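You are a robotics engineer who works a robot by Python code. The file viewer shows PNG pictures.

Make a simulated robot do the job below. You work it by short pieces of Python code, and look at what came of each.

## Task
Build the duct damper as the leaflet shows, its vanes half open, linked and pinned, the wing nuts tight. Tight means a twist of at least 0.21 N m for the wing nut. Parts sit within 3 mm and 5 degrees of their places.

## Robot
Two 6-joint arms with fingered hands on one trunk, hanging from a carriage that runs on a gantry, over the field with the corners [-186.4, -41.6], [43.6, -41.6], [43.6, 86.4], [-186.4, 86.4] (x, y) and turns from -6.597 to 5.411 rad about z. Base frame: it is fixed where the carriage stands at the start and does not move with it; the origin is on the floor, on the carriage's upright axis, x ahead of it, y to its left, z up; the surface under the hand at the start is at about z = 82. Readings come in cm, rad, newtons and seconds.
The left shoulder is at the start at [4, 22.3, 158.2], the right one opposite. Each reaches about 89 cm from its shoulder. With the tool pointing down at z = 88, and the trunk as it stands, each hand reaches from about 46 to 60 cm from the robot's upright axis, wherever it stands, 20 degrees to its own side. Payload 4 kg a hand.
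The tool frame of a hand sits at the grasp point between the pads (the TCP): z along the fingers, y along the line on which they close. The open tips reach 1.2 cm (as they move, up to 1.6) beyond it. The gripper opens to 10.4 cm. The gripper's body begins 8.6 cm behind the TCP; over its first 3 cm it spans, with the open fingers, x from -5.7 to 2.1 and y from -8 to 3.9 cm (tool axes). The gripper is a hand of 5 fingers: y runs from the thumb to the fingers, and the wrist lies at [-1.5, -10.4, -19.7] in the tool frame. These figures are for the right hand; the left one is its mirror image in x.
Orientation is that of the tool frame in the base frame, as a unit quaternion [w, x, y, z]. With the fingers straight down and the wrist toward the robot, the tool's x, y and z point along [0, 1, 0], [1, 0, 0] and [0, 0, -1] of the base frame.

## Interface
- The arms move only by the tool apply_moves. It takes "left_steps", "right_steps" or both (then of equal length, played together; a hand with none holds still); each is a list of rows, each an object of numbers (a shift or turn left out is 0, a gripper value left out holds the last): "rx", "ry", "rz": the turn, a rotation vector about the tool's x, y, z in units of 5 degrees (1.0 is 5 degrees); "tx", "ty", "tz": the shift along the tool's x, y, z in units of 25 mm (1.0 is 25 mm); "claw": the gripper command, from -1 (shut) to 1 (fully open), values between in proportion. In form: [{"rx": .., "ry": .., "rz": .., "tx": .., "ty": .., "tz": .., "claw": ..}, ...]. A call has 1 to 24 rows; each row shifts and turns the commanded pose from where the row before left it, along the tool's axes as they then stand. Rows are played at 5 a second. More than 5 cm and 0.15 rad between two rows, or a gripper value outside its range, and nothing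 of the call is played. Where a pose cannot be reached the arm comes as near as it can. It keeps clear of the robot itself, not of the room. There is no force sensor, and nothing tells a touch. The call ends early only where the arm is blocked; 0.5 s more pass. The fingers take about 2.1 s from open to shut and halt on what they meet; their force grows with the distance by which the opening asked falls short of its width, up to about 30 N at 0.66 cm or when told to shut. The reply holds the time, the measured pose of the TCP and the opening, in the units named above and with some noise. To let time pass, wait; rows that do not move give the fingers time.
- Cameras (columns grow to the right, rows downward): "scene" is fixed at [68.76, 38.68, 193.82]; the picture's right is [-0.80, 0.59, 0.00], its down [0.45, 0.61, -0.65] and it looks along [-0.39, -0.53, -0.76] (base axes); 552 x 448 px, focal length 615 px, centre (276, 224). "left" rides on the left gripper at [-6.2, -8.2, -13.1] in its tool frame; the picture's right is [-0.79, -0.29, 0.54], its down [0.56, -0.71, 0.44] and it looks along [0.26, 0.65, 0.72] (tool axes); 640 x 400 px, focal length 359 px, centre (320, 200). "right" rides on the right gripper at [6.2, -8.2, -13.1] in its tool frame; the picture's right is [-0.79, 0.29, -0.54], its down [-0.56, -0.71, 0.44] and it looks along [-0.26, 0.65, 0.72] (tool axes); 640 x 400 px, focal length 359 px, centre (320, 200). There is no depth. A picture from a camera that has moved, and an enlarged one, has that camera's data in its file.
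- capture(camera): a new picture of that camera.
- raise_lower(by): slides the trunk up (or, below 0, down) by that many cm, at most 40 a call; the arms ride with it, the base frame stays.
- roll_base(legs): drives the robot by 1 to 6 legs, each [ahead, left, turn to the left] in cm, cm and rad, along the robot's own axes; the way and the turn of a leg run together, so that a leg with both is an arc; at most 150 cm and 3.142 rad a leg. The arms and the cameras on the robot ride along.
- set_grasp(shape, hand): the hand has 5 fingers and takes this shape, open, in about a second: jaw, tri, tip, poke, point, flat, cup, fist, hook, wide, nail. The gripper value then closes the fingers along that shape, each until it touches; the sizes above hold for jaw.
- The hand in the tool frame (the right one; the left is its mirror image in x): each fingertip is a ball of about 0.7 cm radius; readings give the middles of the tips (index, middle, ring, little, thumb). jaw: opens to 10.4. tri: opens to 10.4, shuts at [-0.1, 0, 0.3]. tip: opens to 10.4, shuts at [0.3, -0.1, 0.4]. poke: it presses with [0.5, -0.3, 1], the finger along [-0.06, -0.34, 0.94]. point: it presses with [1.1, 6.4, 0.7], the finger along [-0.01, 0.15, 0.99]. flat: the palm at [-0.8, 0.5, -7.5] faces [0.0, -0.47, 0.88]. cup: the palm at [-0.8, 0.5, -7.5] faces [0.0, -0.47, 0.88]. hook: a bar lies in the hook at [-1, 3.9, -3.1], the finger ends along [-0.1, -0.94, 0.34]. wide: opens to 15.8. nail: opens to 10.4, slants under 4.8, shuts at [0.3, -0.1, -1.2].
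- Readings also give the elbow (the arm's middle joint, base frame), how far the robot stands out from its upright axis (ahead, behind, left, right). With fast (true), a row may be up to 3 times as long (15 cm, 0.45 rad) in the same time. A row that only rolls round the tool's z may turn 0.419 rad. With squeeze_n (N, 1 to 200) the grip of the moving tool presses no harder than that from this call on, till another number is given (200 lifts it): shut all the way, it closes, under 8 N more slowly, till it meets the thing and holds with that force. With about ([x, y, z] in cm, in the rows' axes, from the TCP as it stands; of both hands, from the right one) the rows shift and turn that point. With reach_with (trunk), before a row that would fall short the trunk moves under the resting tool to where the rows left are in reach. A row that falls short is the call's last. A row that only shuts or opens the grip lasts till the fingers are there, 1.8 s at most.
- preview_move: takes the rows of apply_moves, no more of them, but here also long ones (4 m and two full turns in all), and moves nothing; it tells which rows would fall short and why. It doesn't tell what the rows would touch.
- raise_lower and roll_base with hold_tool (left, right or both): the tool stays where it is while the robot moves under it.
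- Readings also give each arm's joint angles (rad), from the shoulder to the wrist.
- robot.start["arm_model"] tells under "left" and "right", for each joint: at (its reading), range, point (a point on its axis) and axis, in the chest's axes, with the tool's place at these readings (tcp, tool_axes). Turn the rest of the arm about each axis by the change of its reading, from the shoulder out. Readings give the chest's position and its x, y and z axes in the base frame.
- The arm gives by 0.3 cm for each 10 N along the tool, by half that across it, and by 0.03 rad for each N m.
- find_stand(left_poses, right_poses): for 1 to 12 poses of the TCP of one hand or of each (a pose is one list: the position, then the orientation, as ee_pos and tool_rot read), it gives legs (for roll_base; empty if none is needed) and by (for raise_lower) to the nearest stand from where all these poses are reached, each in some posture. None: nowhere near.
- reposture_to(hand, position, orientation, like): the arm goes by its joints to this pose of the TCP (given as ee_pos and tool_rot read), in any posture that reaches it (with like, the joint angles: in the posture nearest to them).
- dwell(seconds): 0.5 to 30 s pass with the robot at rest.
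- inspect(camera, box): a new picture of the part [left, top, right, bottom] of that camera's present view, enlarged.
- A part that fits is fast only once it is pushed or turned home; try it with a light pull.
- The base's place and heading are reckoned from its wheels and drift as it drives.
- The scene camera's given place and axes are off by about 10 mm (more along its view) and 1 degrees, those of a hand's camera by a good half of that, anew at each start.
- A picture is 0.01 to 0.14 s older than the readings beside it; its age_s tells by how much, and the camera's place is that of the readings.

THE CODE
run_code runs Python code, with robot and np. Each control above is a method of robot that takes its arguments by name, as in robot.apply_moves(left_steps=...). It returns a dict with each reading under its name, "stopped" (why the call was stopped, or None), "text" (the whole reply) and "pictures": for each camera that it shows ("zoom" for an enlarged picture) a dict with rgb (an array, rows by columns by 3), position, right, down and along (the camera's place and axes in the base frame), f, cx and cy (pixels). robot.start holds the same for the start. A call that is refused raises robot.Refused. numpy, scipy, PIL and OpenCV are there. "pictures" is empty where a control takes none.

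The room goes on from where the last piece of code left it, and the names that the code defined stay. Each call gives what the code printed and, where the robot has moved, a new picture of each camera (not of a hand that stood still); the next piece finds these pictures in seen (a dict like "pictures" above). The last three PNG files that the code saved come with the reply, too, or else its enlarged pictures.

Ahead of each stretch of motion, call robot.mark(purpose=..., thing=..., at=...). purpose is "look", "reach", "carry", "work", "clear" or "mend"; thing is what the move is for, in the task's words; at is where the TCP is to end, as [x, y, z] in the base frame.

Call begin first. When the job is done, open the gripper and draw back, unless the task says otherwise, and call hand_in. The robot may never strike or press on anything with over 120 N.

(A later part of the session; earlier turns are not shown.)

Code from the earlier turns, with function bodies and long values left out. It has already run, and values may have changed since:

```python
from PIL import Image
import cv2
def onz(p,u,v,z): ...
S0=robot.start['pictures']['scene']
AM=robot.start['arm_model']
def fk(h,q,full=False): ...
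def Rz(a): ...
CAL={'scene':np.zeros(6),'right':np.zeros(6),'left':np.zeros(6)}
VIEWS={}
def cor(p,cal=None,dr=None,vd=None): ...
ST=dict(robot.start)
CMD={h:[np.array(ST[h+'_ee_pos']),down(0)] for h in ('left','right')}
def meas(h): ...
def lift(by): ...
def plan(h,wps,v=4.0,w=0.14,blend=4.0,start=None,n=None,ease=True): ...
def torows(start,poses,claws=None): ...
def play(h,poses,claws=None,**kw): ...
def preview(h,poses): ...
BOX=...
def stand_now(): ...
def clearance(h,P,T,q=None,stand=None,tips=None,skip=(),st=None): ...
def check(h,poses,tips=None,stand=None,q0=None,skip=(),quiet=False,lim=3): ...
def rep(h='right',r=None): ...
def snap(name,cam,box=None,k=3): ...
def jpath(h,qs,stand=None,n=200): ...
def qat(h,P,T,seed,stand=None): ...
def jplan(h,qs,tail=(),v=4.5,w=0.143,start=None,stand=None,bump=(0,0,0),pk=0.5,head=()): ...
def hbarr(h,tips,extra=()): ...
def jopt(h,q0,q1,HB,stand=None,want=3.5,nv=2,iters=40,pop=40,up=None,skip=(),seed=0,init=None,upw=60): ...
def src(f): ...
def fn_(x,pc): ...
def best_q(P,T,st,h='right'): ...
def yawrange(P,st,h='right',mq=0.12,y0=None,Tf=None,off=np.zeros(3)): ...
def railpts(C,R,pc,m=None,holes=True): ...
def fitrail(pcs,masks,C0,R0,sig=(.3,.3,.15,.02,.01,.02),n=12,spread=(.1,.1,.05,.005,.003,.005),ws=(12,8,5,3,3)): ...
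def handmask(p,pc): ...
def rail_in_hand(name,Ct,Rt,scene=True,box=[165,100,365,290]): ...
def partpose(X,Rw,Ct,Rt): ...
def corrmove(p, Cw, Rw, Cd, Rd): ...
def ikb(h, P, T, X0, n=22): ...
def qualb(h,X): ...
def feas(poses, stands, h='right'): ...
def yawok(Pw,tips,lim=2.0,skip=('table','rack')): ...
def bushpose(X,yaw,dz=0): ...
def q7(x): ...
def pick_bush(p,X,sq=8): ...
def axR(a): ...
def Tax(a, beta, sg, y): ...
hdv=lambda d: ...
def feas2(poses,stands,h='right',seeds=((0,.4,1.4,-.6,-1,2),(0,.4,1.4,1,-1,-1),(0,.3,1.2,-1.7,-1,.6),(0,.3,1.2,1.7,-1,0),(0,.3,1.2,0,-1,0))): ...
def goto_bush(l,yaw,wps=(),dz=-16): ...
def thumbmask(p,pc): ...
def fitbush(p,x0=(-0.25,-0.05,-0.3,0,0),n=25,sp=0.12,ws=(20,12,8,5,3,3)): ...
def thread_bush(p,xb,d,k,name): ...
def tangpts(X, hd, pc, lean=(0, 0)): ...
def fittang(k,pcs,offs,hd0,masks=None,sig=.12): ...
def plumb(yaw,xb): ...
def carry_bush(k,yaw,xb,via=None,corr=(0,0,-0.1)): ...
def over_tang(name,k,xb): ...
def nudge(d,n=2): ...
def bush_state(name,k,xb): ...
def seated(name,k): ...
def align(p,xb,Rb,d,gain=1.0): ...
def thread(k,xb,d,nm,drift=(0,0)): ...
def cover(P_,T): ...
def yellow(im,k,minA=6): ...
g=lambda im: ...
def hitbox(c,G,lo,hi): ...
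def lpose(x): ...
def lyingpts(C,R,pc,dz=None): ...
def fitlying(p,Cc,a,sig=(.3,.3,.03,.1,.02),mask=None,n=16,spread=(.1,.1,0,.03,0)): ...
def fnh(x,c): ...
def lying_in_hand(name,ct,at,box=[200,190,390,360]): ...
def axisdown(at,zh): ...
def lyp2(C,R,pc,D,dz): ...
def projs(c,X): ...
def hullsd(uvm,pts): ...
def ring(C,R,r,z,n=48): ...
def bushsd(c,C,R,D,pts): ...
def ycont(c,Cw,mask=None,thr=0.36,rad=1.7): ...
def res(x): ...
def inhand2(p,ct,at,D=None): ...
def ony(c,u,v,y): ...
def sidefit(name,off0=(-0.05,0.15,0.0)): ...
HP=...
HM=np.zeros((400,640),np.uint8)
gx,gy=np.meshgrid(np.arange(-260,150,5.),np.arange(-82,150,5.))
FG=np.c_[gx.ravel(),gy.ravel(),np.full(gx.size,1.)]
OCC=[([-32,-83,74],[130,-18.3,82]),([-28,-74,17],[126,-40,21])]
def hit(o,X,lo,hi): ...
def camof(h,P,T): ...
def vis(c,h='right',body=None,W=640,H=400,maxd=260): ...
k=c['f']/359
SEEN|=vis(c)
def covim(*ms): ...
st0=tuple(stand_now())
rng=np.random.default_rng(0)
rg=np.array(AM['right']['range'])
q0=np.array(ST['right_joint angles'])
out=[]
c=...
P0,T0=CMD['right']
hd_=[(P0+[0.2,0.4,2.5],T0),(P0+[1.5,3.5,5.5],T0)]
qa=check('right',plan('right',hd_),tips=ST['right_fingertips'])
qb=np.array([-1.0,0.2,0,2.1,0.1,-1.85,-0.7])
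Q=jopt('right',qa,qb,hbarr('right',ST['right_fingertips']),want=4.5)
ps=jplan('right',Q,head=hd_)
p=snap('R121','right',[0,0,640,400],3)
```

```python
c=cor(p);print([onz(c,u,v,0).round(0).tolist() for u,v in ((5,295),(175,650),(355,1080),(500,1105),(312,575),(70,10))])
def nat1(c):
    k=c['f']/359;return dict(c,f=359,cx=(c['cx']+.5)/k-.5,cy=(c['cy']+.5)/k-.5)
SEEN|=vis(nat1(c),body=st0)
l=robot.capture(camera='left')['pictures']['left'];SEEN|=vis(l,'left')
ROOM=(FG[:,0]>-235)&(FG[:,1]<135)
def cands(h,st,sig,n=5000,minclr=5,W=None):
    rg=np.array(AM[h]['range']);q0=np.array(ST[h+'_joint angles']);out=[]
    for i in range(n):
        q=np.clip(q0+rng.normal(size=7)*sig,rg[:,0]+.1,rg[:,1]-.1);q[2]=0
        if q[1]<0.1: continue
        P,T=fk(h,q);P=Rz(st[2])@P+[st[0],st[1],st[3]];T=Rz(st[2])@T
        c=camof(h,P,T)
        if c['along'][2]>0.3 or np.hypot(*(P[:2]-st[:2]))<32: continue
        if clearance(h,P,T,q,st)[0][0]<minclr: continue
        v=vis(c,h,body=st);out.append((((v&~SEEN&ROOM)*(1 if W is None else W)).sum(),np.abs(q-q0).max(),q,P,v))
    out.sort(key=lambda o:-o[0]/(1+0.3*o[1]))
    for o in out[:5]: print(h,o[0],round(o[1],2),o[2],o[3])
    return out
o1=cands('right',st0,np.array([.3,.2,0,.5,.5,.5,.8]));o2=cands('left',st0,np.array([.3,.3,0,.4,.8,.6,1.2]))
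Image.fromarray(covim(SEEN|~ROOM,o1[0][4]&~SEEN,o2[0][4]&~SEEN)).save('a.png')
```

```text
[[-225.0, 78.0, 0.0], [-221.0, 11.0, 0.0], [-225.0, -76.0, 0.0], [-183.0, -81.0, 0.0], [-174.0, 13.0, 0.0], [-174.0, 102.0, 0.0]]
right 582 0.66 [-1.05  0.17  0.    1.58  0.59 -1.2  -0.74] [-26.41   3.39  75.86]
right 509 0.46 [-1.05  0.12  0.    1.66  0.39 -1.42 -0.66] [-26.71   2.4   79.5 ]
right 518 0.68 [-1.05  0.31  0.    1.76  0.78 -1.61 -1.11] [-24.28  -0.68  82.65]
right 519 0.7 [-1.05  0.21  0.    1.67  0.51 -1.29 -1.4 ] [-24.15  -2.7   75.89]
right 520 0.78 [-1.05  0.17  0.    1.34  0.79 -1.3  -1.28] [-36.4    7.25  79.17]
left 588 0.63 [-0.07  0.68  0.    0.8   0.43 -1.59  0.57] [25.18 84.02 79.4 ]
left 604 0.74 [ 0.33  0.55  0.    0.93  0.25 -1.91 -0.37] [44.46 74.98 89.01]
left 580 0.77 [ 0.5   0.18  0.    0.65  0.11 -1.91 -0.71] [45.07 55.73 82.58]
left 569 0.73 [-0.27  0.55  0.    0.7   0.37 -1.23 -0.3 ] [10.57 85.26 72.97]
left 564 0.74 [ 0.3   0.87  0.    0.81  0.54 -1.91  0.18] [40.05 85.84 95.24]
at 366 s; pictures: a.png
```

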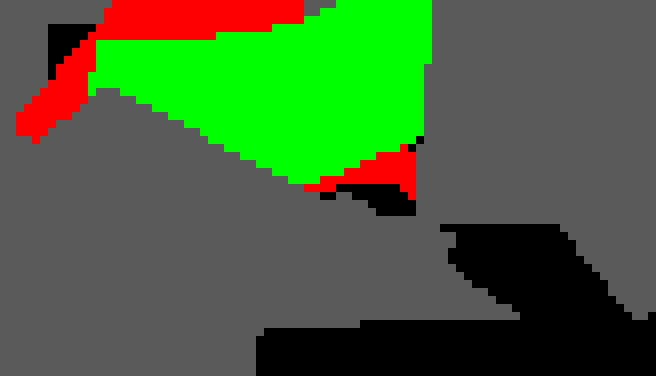

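```python
qa=np.array(ST['right_joint angles']);qb=np.array([-1.03,0.2,0,1.6,0.59,-1.22,-0.74])
ps=jplan('right',[qa,qb]);check('right',ps);t=preview('right',ps);print(t[:100])
if t.startswith('every'):
    robot.mark(purpose='look',thing='lost brass bush',at=[round(float(a),1) for a in ps[-1][0]]);play('right',ps);rep()
    p=snap('R122','right',[0,0,640,400],3);Image.fromarray(g(p['rgb'])).save('a.png');print(yellow(p['rgb'],3))
```

```text
rows 6 ikerr 0.00 maxdq 0.14 qend [-1.03  0.2   0.    1.6   0.59 -1.22 -0.74] min|q6| 1.22 margin 0.12(j1) []
every row is in reach
right fingertips at the last pose, as now bent (base frame): [[-23.8, 3.8, 74.
right t 367.2 P [-24.37   2.06  75.66] dP [0.24 0.68 0.08] dR [-0.   -0.6  -0.36] gap 2.77 q [-1.04  0.19  0.    1.61  0.58 -1.22 -0.74]
[(126, 0, 35), (131, 1, 80), (138, 3, 305), (147, 0, 22), (149, 0, 14), (152, 0, 9), (152, 7, 271), (182, 13, 6550), (182, 1, 148), (198, 0, 12), (200, 0, 24), (224, 1, 22), (202, 1, 7), (180, 3, 10), (141, 4, 14), (147, 4, 17), (149, 4, 23), (170, 5, 8), (142, 7, 47), (179, 7, 7), (147, 9, 22), (144, 10, 10), (213, 11, 11), (218, 12, 8), (149, 13, 7), (155, 14, 9), (206, 16, 44), (210, 16, 43), (201, 17, 10), (182, 20, 7), (196, 23, 35), (197, 22, 16), (204, 25, 16), (198, 26, 7), (209, 26, 10), (208, 28, 8), (190, 29, 32), (205, 29, 7), (202, 33, 23), (207, 32, 8), (206, 37, 19), (203, 40, 46)]
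at 367 s; pictures: scene, right, a.png
```

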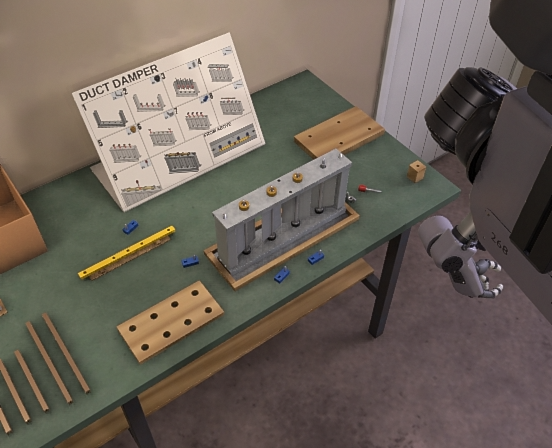

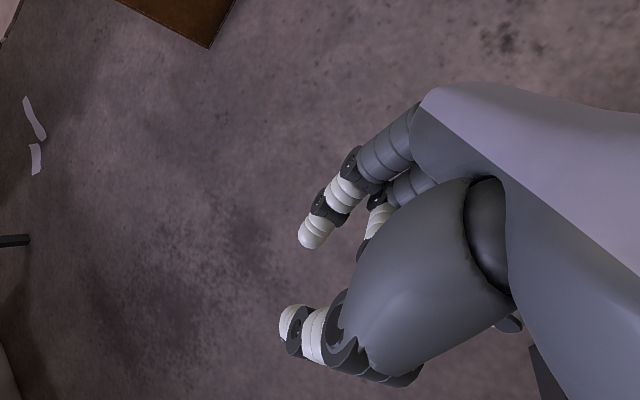

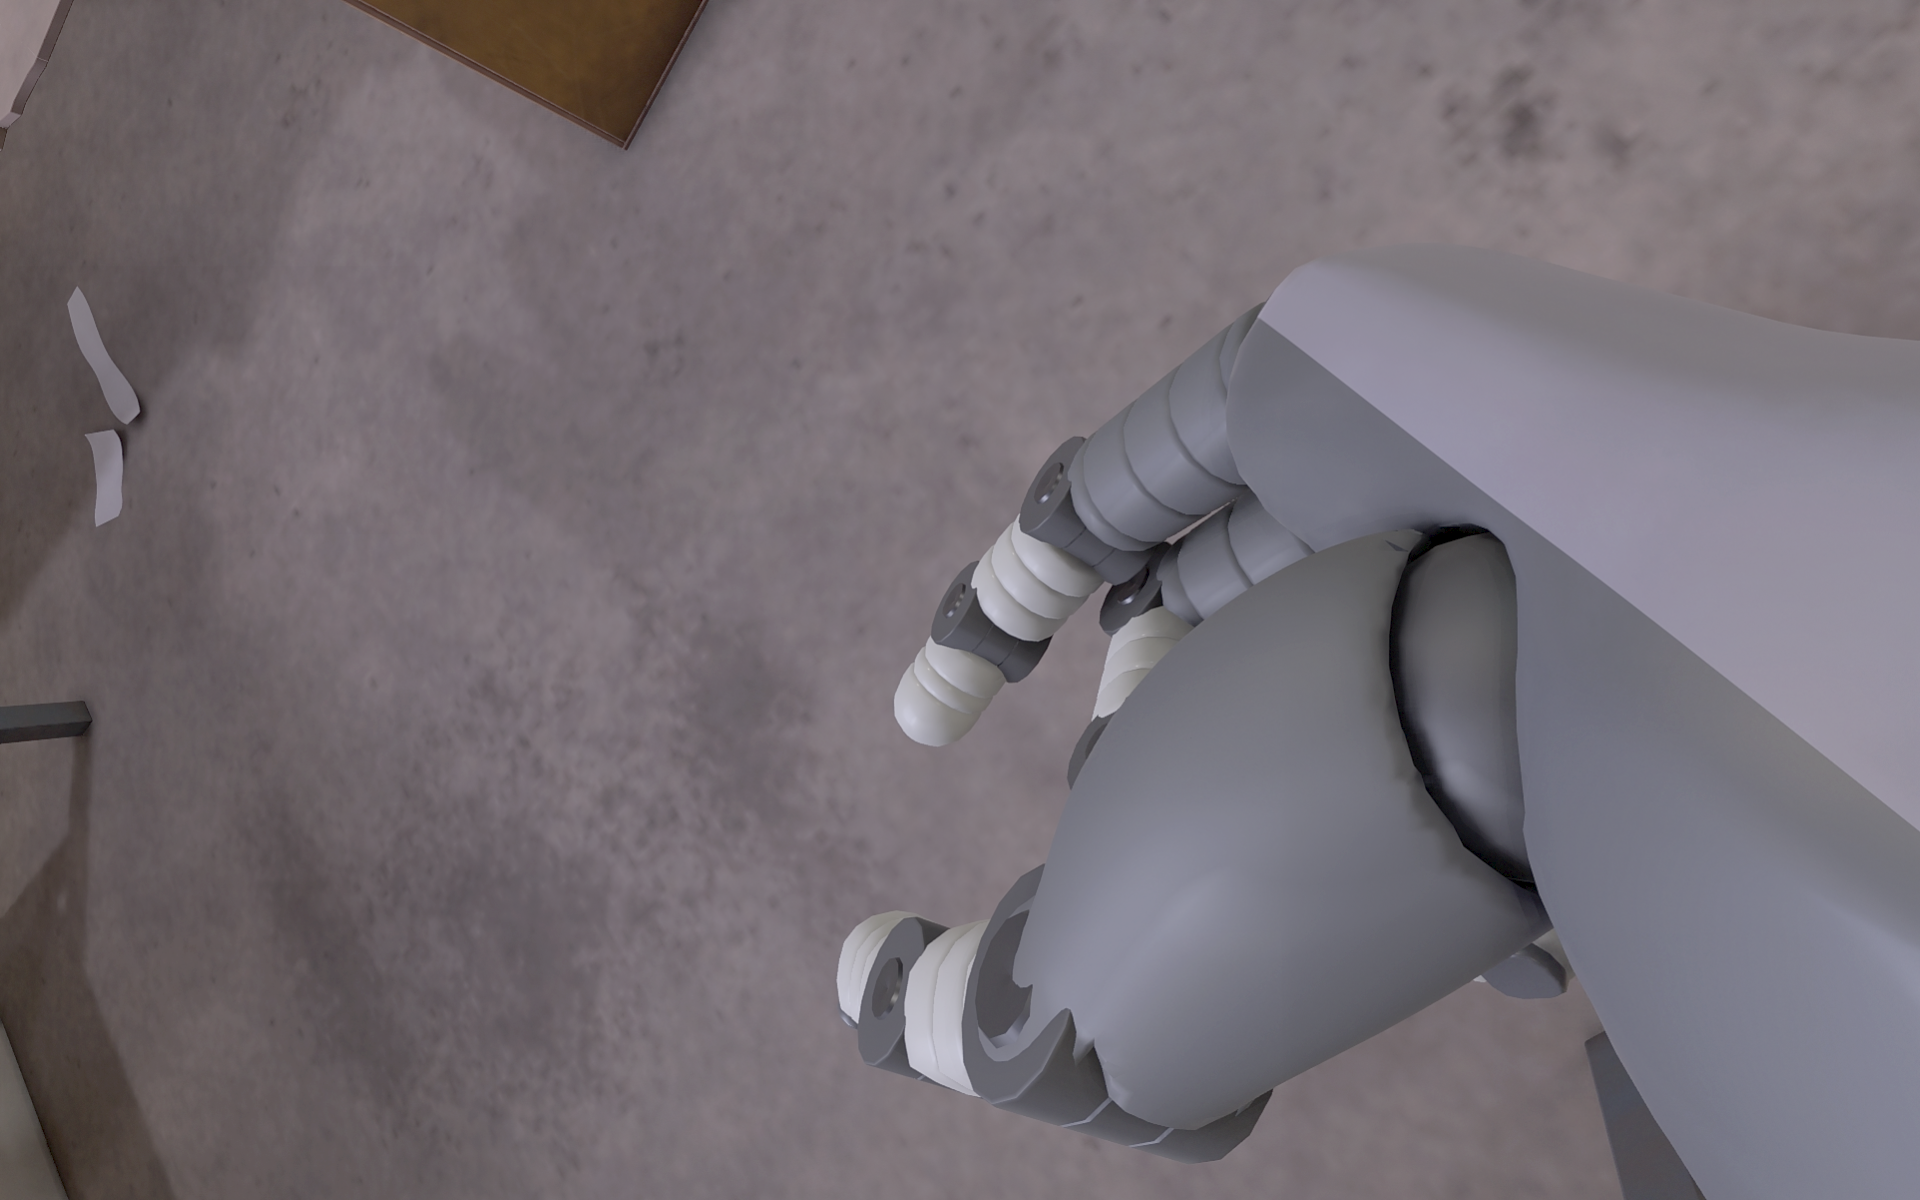

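```python
c=cor(p);print([onz(c,u,v,0).round(0).tolist() for u,v in ((627,148),(348,0),(708,0),(5,145),(130,420),(1900,5))])
SEEN|=vis(nat1(c),body=st0)
BOX['legA']=([-32,-34,0],[-25,-27,80]);BOX['legB']=([44,-34,0],[54,-27,80]);BOX['shelf']=([-30,-75,15],[130,-38,23]);BOX['apron']=([-32,-80,70],[130,-27,80]);BOX['floor']=([-300,-100,-10],[200,300,0])
st1=st0[:3]+(st0[3]-40,)
W=np.where(FG[:,1]<20,1.0,0.0)
o1=cands('right',st1,np.array([.5,.2,0,.5,1.0,.7,1.5]),n=9000,W=W)
Image.fromarray(covim(SEEN|~ROOM,o1[0][4]&~SEEN,o1[1][4]&~SEEN&~o1[0][4])).save('a.png')
```

```text
[[-51.0, 90.0, 0.0], [-70.0, 139.0, 0.0], [-34.0, 94.0, 0.0], [-137.0, 188.0, 0.0], [-139.0, 131.0, 0.0], [27.0, 15.0, 0.0]]
right 187.0 0.97 [-1.05  0.15  0.    2.41 -0.39 -0.62 -0.04] [ 19.3  -13.55  55.19]
right 204.0 1.46 [-1.05  0.22  0.    1.77  0.86  0.24 -0.43] [  7.21 -11.24  35.89]
right 205.0 1.49 [-1.05  0.35  0.    1.95  1.97  0.27 -1.35] [10.68 -8.83 37.2 ]
right 200.0 1.51 [-1.05  0.19  0.    1.89  0.13  0.29 -0.86] [ 15.95 -12.69  44.27]
right 169.0 0.8 [-0.89  0.12  0.    2.41 -0.05 -0.65 -0.74] [ 25.44 -12.66  54.87]
at 367 s; pictures: a.png
```

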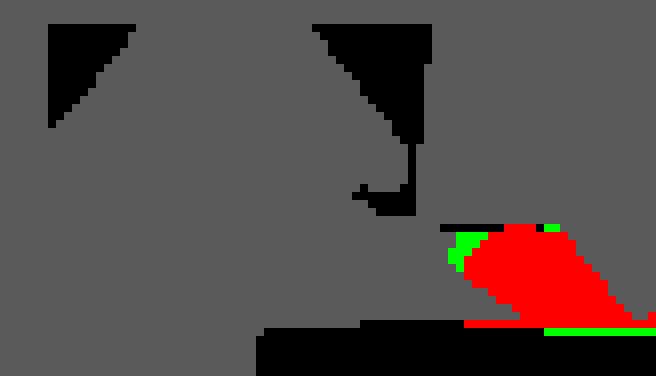

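```python
W=np.where(FG[:,1]<-45,np.where(FG[:,0]<50,1.0,0.3),0.0)
o1=cands('right',st1,np.array([.5,.3,0,.7,1.4,.9,1.8]),n=14000,W=W)
W=np.where(FG[:,1]<10,np.where(FG[:,0]>30,1.0,0.3),0.0)*np.where(FG[:,1]<-45,1,0.4)
o2=cands('left',st1,np.array([.4,.3,0,.5,1.2,.9,1.5]),n=9000,W=W)
Image.fromarray(covim(SEEN|~ROOM,o1[0][4]&~SEEN,o2[0][4]&~SEEN&~o1[0][4])).save('a.png')
```

```text
right 77.0 0.89 [-1.05  0.19  0.    1.81 -0.3  -1.34 -1.52] [-14.72 -19.3   42.07]
right 80.0 1.06 [-1.05  0.31  0.    1.71 -0.48 -1.06 -0.12] [-13.44 -23.73  40.46]
right 84.0 1.34 [-1.05  0.13  0.    1.19 -0.59 -0.89 -2.07] [-29.21 -17.66  34.58]
right 83.0 1.29 [-1.05  0.19  0.    1.63 -0.71 -1.43  0.43] [-20.77 -20.07  45.6 ]
right 92.0 1.86 [-1.05  0.12  0.    0.85 -1.28 -0.85 -1.65] [-31.69 -18.5   36.91]
left 234.3 1.0 [ 0.29  0.23  0.    0.76  1.4  -0.98 -0.17] [56.19 34.37 34.38]
left 229.92000000000002 1.18 [ 0.2   0.18  0.    0.64  1.57 -0.97  0.16] [49.14 31.42 31.13]
left 217.94 1.11 [ 0.71  0.53  0.    0.31  1.34 -1.4  -0.33] [62.06 52.36 46.23]
left 205.7 1.08 [ 0.56  0.71  0.    0.35  1.37 -1.6   0.92] [56.41 63.6  47.45]
left 204.8 1.14 [ 0.01  0.32  0.    0.89  1.54 -0.84 -0.09] [47.13 42.68 28.91]
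at 367 s; pictures: a.png
```

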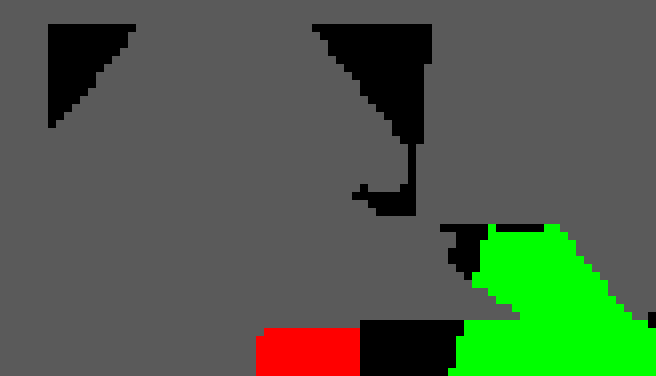

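```python
W=np.where(FG[:,1]<-45,np.where(FG[:,0]<70,1.0,0.6),0.1)*(FG[:,1]<10)
o2=cands('left',st1,np.array([.3,.2,0,.5,1.4,.7,1.2]),n=14000,W=W)
Image.fromarray(covim(SEEN|~ROOM,o2[0][4]&~SEEN,o2[1][4]&~SEEN&~o2[0][4])).save('a.png')
for dz in (0,10,20,30,40):
    P,T=CMD['right'];print(dz,clearance('right',P-[0,0,dz],T,np.array(ST['right_joint angles']),st0[:3]+(st0[3]-dz,))[:2])
```

```text
left 222.4 1.78 [-0.03  0.22  0.    0.8   1.98 -1.32  1.72] [43.85 32.25 35.9 ]
left 224.39999999999998 2.38 [ 0.45  0.58  0.    0.53  1.73 -1.6   2.32] [61.88 52.96 45.72]
left 164.0 0.97 [ 0.1   0.31  0.    1.    1.36 -1.21  0.55] [48.73 37.86 35.97]
left 171.7 1.19 [ 0.14  0.47  0.    0.92  1.58 -1.26  0.29] [51.56 45.41 39.44]
left 206.0 2.14 [ 0.35  0.31  0.    0.73  1.78 -1.48  2.09] [60.62 34.21 45.52]
0 [(7.7, 'table', 'wrist'), (14.6, 'toprail', 'wrist')]
10 [(2.5, 'table', 'wrist'), (10.9, 'nest', 'wrist')]
20 [(2.4, 'table', 'wrist'), (10.6, 'apron', 'wrist')]
30 [(9.6, 'table', 'wrist'), (11.3, 'apron', 'wrist')]
40 [(12.1, 'table', 'upper'), (16.6, 'apron', 'wrist')]
at 367 s; pictures: a.png
```

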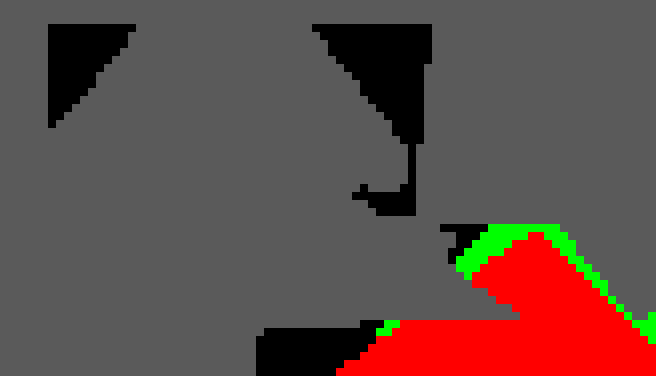

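```python
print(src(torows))
qL=np.array([-0.0,0.22,0,0.8,1.98,-1.32,1.72]);pl=jplan('left',[np.array(ST['left_joint angles']),qL]);check('left',pl);print(preview('left',pl)[:200])
qR=np.array([-1.03,0.15,0,1.5,1.05,-1.25,-0.74]);pr=jplan('right',[np.array(ST['right_joint angles']),qR]);check('right',pr);print(preview('right',pr)[:200])
for dz in (0,10,20,30,40):
    P,T=pr[-1];print(dz,clearance('right',P-[0,0,dz],T,qR,st0[:3]+(st0[3]-dz,))[:2])
print(pr[-1][0],(vis(camof('right',*pr[-1]),body=st0)&~SEEN&ROOM).sum(),CMD['left'][0],meas('left')[0])
```

```text
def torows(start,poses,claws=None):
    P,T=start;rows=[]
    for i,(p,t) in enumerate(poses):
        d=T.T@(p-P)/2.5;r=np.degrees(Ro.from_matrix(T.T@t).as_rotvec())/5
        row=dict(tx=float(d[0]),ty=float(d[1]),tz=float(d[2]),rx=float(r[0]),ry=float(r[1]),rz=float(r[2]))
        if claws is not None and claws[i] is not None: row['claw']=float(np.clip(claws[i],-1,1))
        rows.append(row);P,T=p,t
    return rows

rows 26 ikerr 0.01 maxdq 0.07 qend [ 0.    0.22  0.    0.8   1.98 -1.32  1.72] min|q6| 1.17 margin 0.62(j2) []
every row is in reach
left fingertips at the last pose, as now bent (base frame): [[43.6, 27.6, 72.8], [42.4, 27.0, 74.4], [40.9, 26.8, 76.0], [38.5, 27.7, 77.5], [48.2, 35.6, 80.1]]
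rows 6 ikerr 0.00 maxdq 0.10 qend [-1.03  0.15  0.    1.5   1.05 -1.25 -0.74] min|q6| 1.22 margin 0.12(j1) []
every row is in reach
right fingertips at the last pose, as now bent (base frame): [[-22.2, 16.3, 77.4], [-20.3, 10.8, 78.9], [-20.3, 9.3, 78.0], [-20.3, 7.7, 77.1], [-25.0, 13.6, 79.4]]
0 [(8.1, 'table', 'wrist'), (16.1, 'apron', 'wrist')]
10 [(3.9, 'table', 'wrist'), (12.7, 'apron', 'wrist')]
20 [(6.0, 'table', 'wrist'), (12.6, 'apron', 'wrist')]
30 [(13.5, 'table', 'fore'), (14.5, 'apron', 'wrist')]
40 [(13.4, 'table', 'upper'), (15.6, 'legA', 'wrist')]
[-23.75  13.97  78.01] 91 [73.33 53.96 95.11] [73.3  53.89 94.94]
at 367 s; pictures: scene
```

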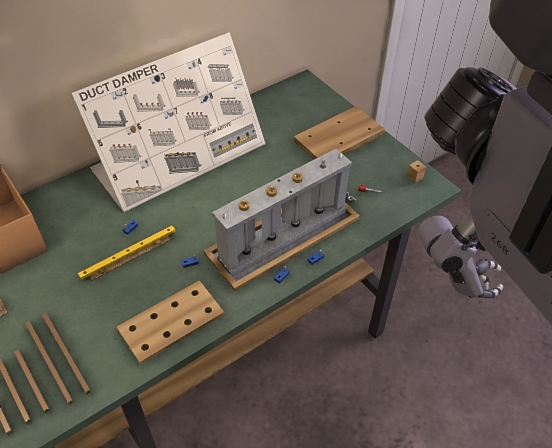

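```python
robot.mark(purpose='look',thing='lost brass bush',at=[round(float(a),1) for a in pr[-1][0]]);play('right',pr);rep()
p=snap('R123','right',[0,0,640,400],3);Image.fromarray(g(p['rgb'])).save('a.png');SEEN|=vis(nat1(cor(p)),body=st0)
```

```text
right t 369.0 P [-23.26  14.57  78.16] dP [0.49 0.6  0.15] dR [ 0.11 -0.31 -0.54] gap 2.77 q [-1.03  0.14  0.    1.52  1.05 -1.25 -0.73]
at 369 s; pictures: scene, right, a.png
```

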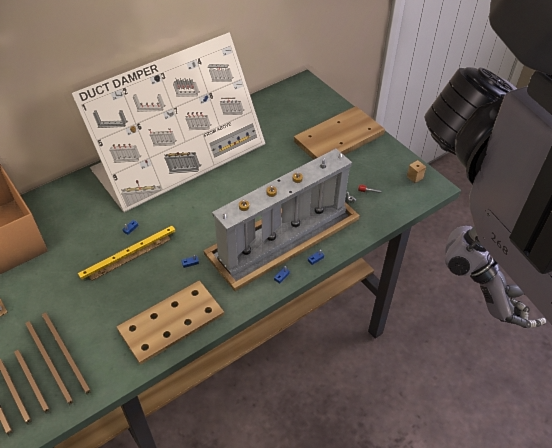

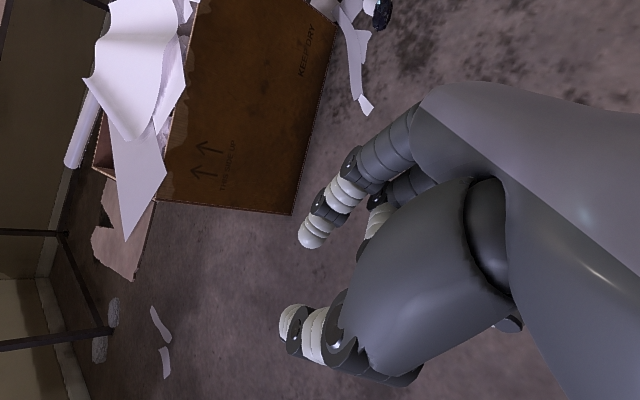

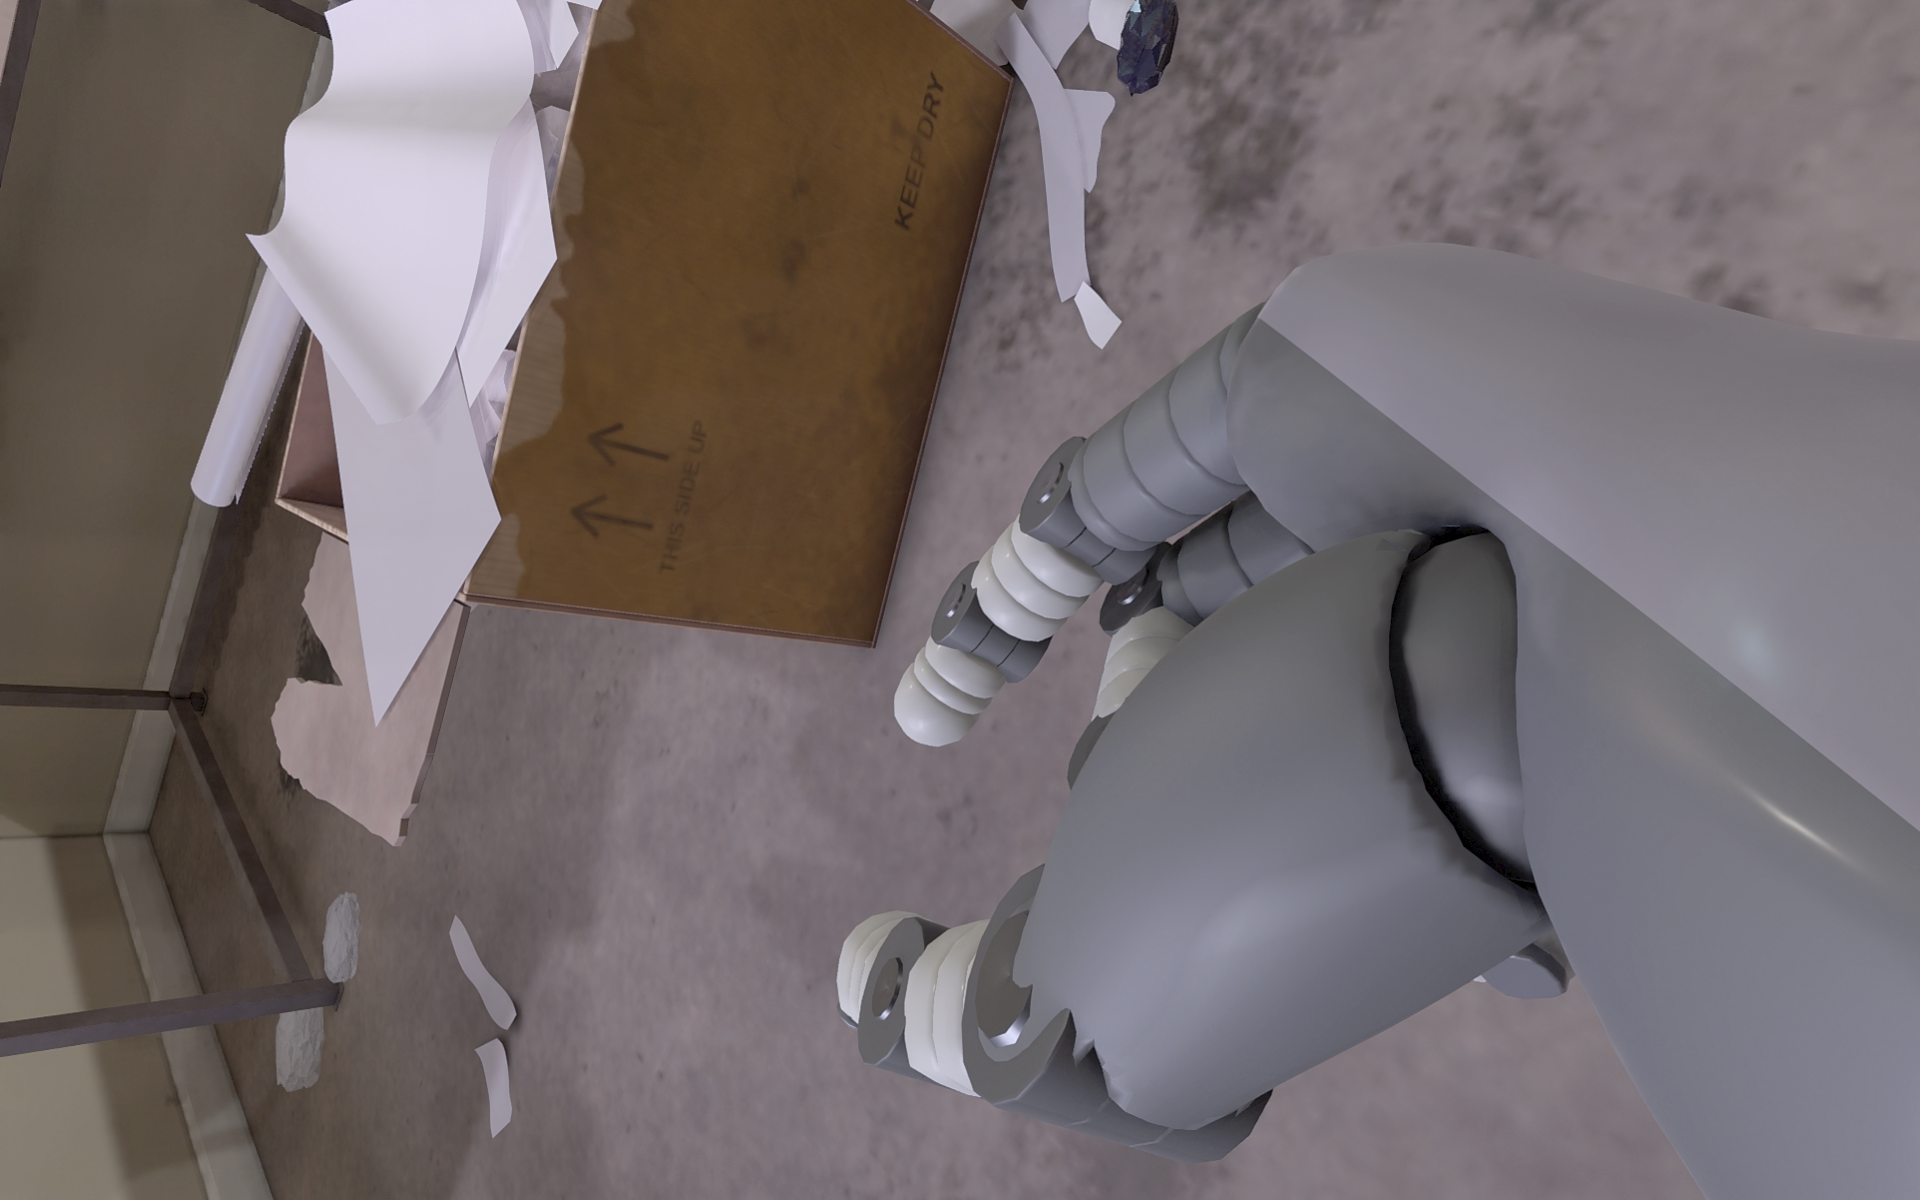

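```python
robot.mark(purpose='look',thing='lost brass bush',at=[round(float(a),1) for a in pl[-1][0]-[0,0,40]])
pl=jplan('left',[np.array(ST['left_joint angles']),qL],w=0.148);print(len(pl))
lift(-40);pl=[(P-[0,0,40],T) for P,T in pl];play('left',pl);print(stand_now(),meas('left')[0])
pL=snap('L124','left',[0,0,640,400],3);Image.fromarray(g(pL['rgb'])).save('a.png');print(yellow(pL['rgb'],3)[:20])
```

```text
25
(6.93, 23.87, np.float64(-0.1976897409392782), 99.1) [45.29 31.65 36.72]
[(256, 35, 421), (83, 399, 51)]
at 380 s; pictures: scene, right, left, a.png
```

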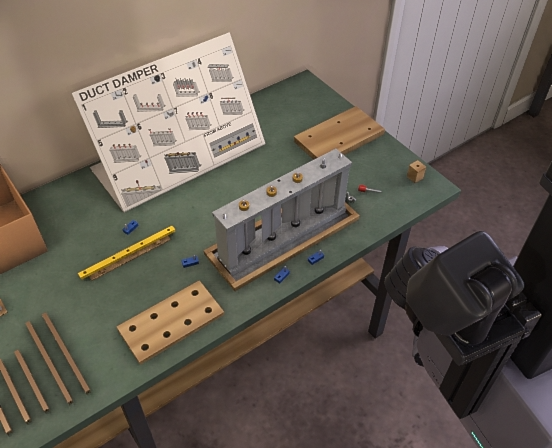

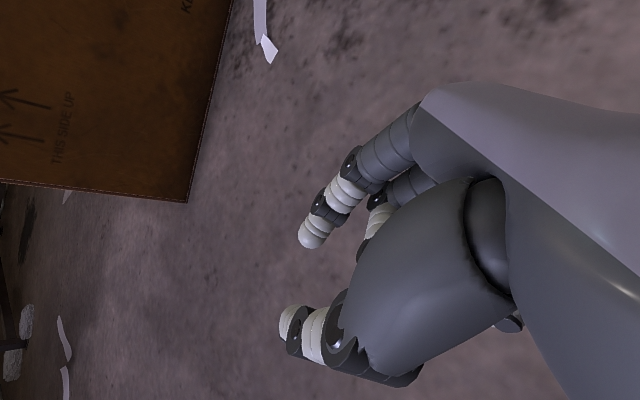

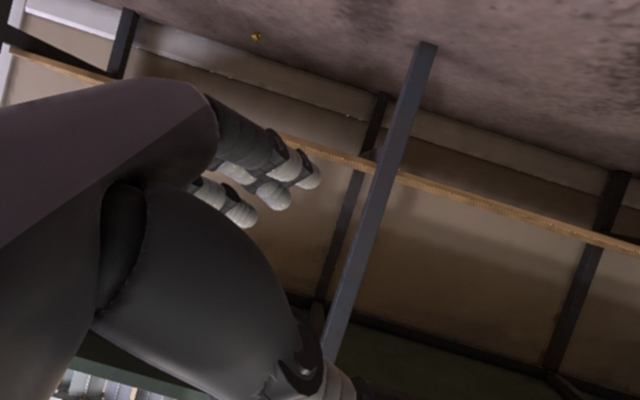

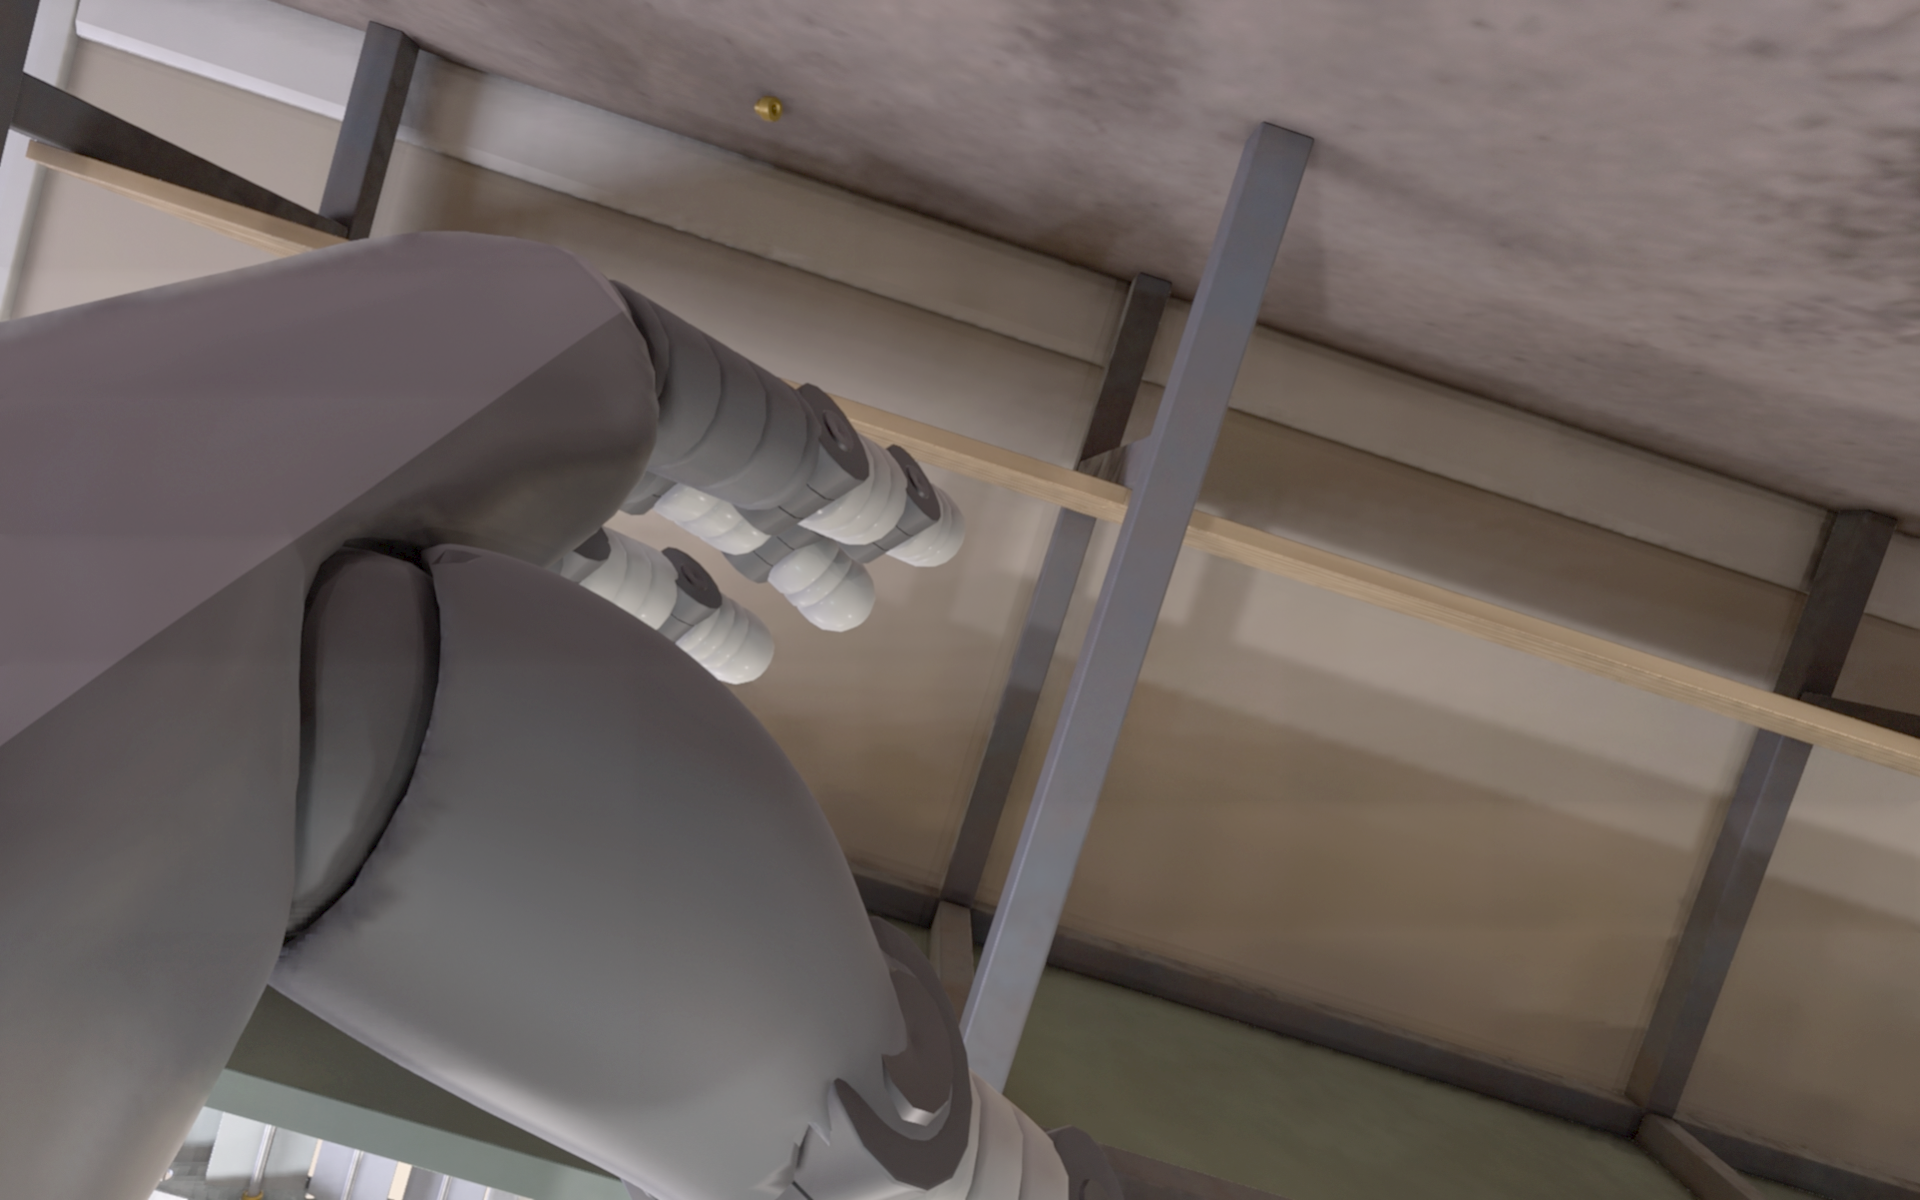

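```python
print(CAL.keys(),CAL.get('left'));c=cor(pL);print(c['position'])
print('bush',onz(c,770,108,1.1))
for nm,(u,v) in dict(legB1=(1263,122),legB2=(1313,138),back1=(372,21),back1b=(402,30),back1c=(419,47),back2=(1140,273),back2b=(1171,283),wall1=(600,114),wall2=(1000,238),wall3=(1500,402),back3=(1840,509)).items(): print(nm,onz(c,u,v,0))
z=snap('L124z','left',[226,12,286,56],6);Image.fromarray(cv2.resize(g(z['rgb']),None,fx=3,fy=3,interpolation=cv2.INTER_CUBIC)).save('a.png')
sv=snap('S124','scene',[100,230,552,448],3);Image.fromarray(g(sv['rgb'])).save('b.png')
```

```text
dict_keys(['scene', 'right', 'left']) [0. 0. 0. 0. 0. 0.]
[43.6  47.82 32.6 ]
bush [ 18.17 -52.2    1.1 ]
legB1 [ 56.65 -26.71   0.  ]
legB2 [ 60.23 -26.66   0.  ]
back1 [-27.36 -68.2    0.  ]
back1b [-24.09 -68.     0.  ]
back1c [-24.32 -72.1    0.  ]
back2 [ 56.5  -70.46   0.  ]
back2b [ 60.05 -70.49   0.  ]
wall1 [ -5.49 -75.59   0.  ]
wall2 [ 40.84 -74.14   0.  ]
wall3 [101.15 -75.87   0.  ]
back3 [142.88 -75.24   0.  ]
at 380 s; pictures: a.png, b.png
```

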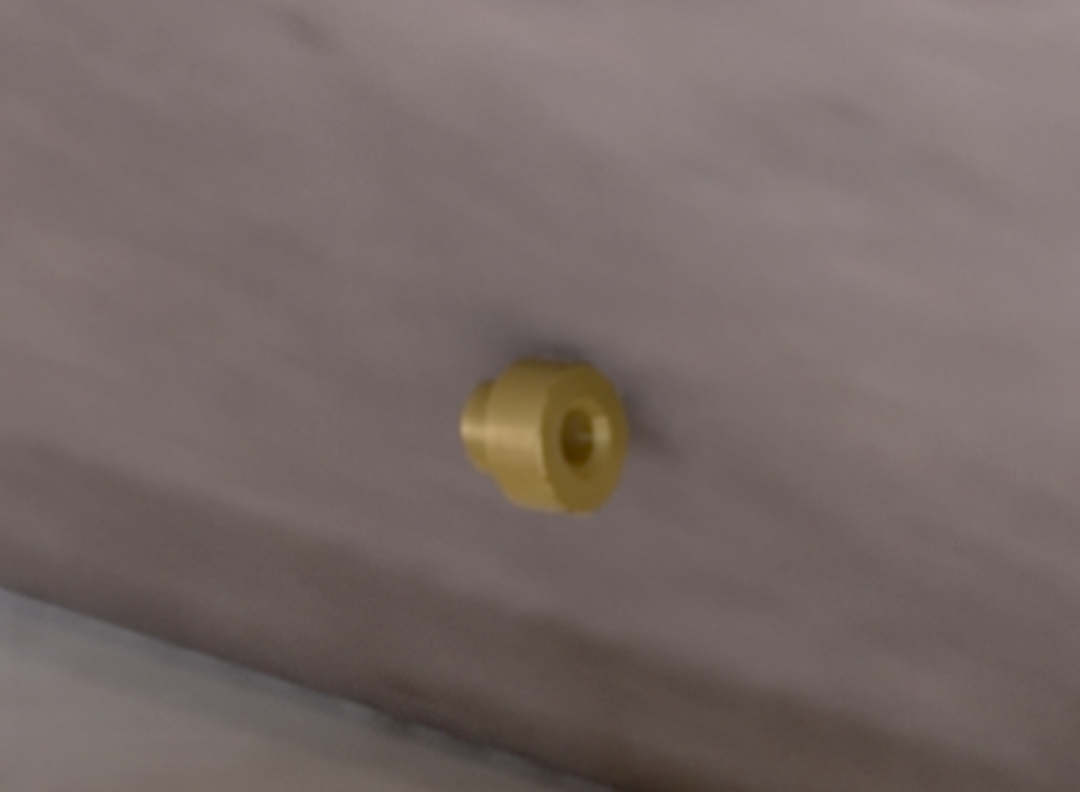

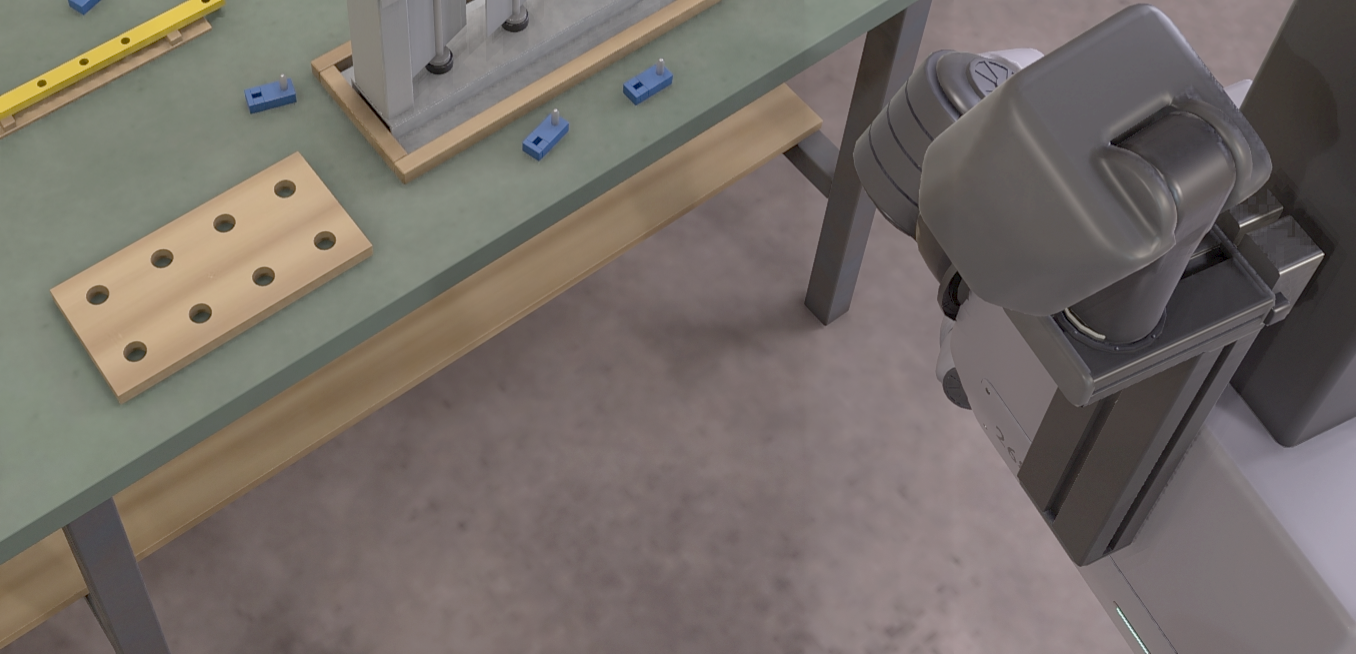

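```python
sp=cor(VIEWS['S124'])
for nm,(u,v) in dict(A_nearcorner=(827,325),A_left=(805,303),A_right=(848,312)).items(): print(nm,onz(sp,u,v,0))
for z_ in (20,22,24,26,28): print(z_,'shelf corner top',onz(sp,822,121,z_),'along',onz(sp,146,547,z_),'backcorner',onz(sp,785,85,z_))
print('legB edges z40',onz(sp,165,650,40),onz(sp,112,498,70))
s2=snap('S124b','scene',[400,60,552,220],4);Image.fromarray(g(s2['rgb'],0.5) if 0 else g(s2['rgb'])).save('a.png')
z=snap('L124y','left',[0,0,200,120],6);Image.fromarray(g(z['rgb'])).save('b.png')
```

```text
A_nearcorner [-27.74 -29.7   -0.  ]
A_left [-27.62 -33.5    0.  ]
A_right [-30.98 -29.54   0.  ]
20 shelf corner top [-35.61 -43.08  20.  ] along [ 53.1  -43.28  20.  ] backcorner [-35.61 -49.6   20.  ]
22 shelf corner top [-34.42 -42.12  22.  ] along [ 53.28 -42.32  22.  ] backcorner [-34.41 -48.57  22.  ]
24 shelf corner top [-33.22 -41.17  24.  ] along [ 53.45 -41.36  24.  ] backcorner [-33.22 -47.54  24.  ]
26 shelf corner top [-32.02 -40.22  26.  ] along [ 53.63 -40.41  26.  ] backcorner [-32.02 -46.51  26.  ]
28 shelf corner top [-30.83 -39.26  28.  ] along [ 53.8  -39.45  28.  ] backcorner [-30.83 -45.49  28.  ]
legB edges z40 [ 57.88 -24.8   40.  ] [ 57.69 -24.04  70.  ]
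at 380 s; pictures: a.png, b.png
```

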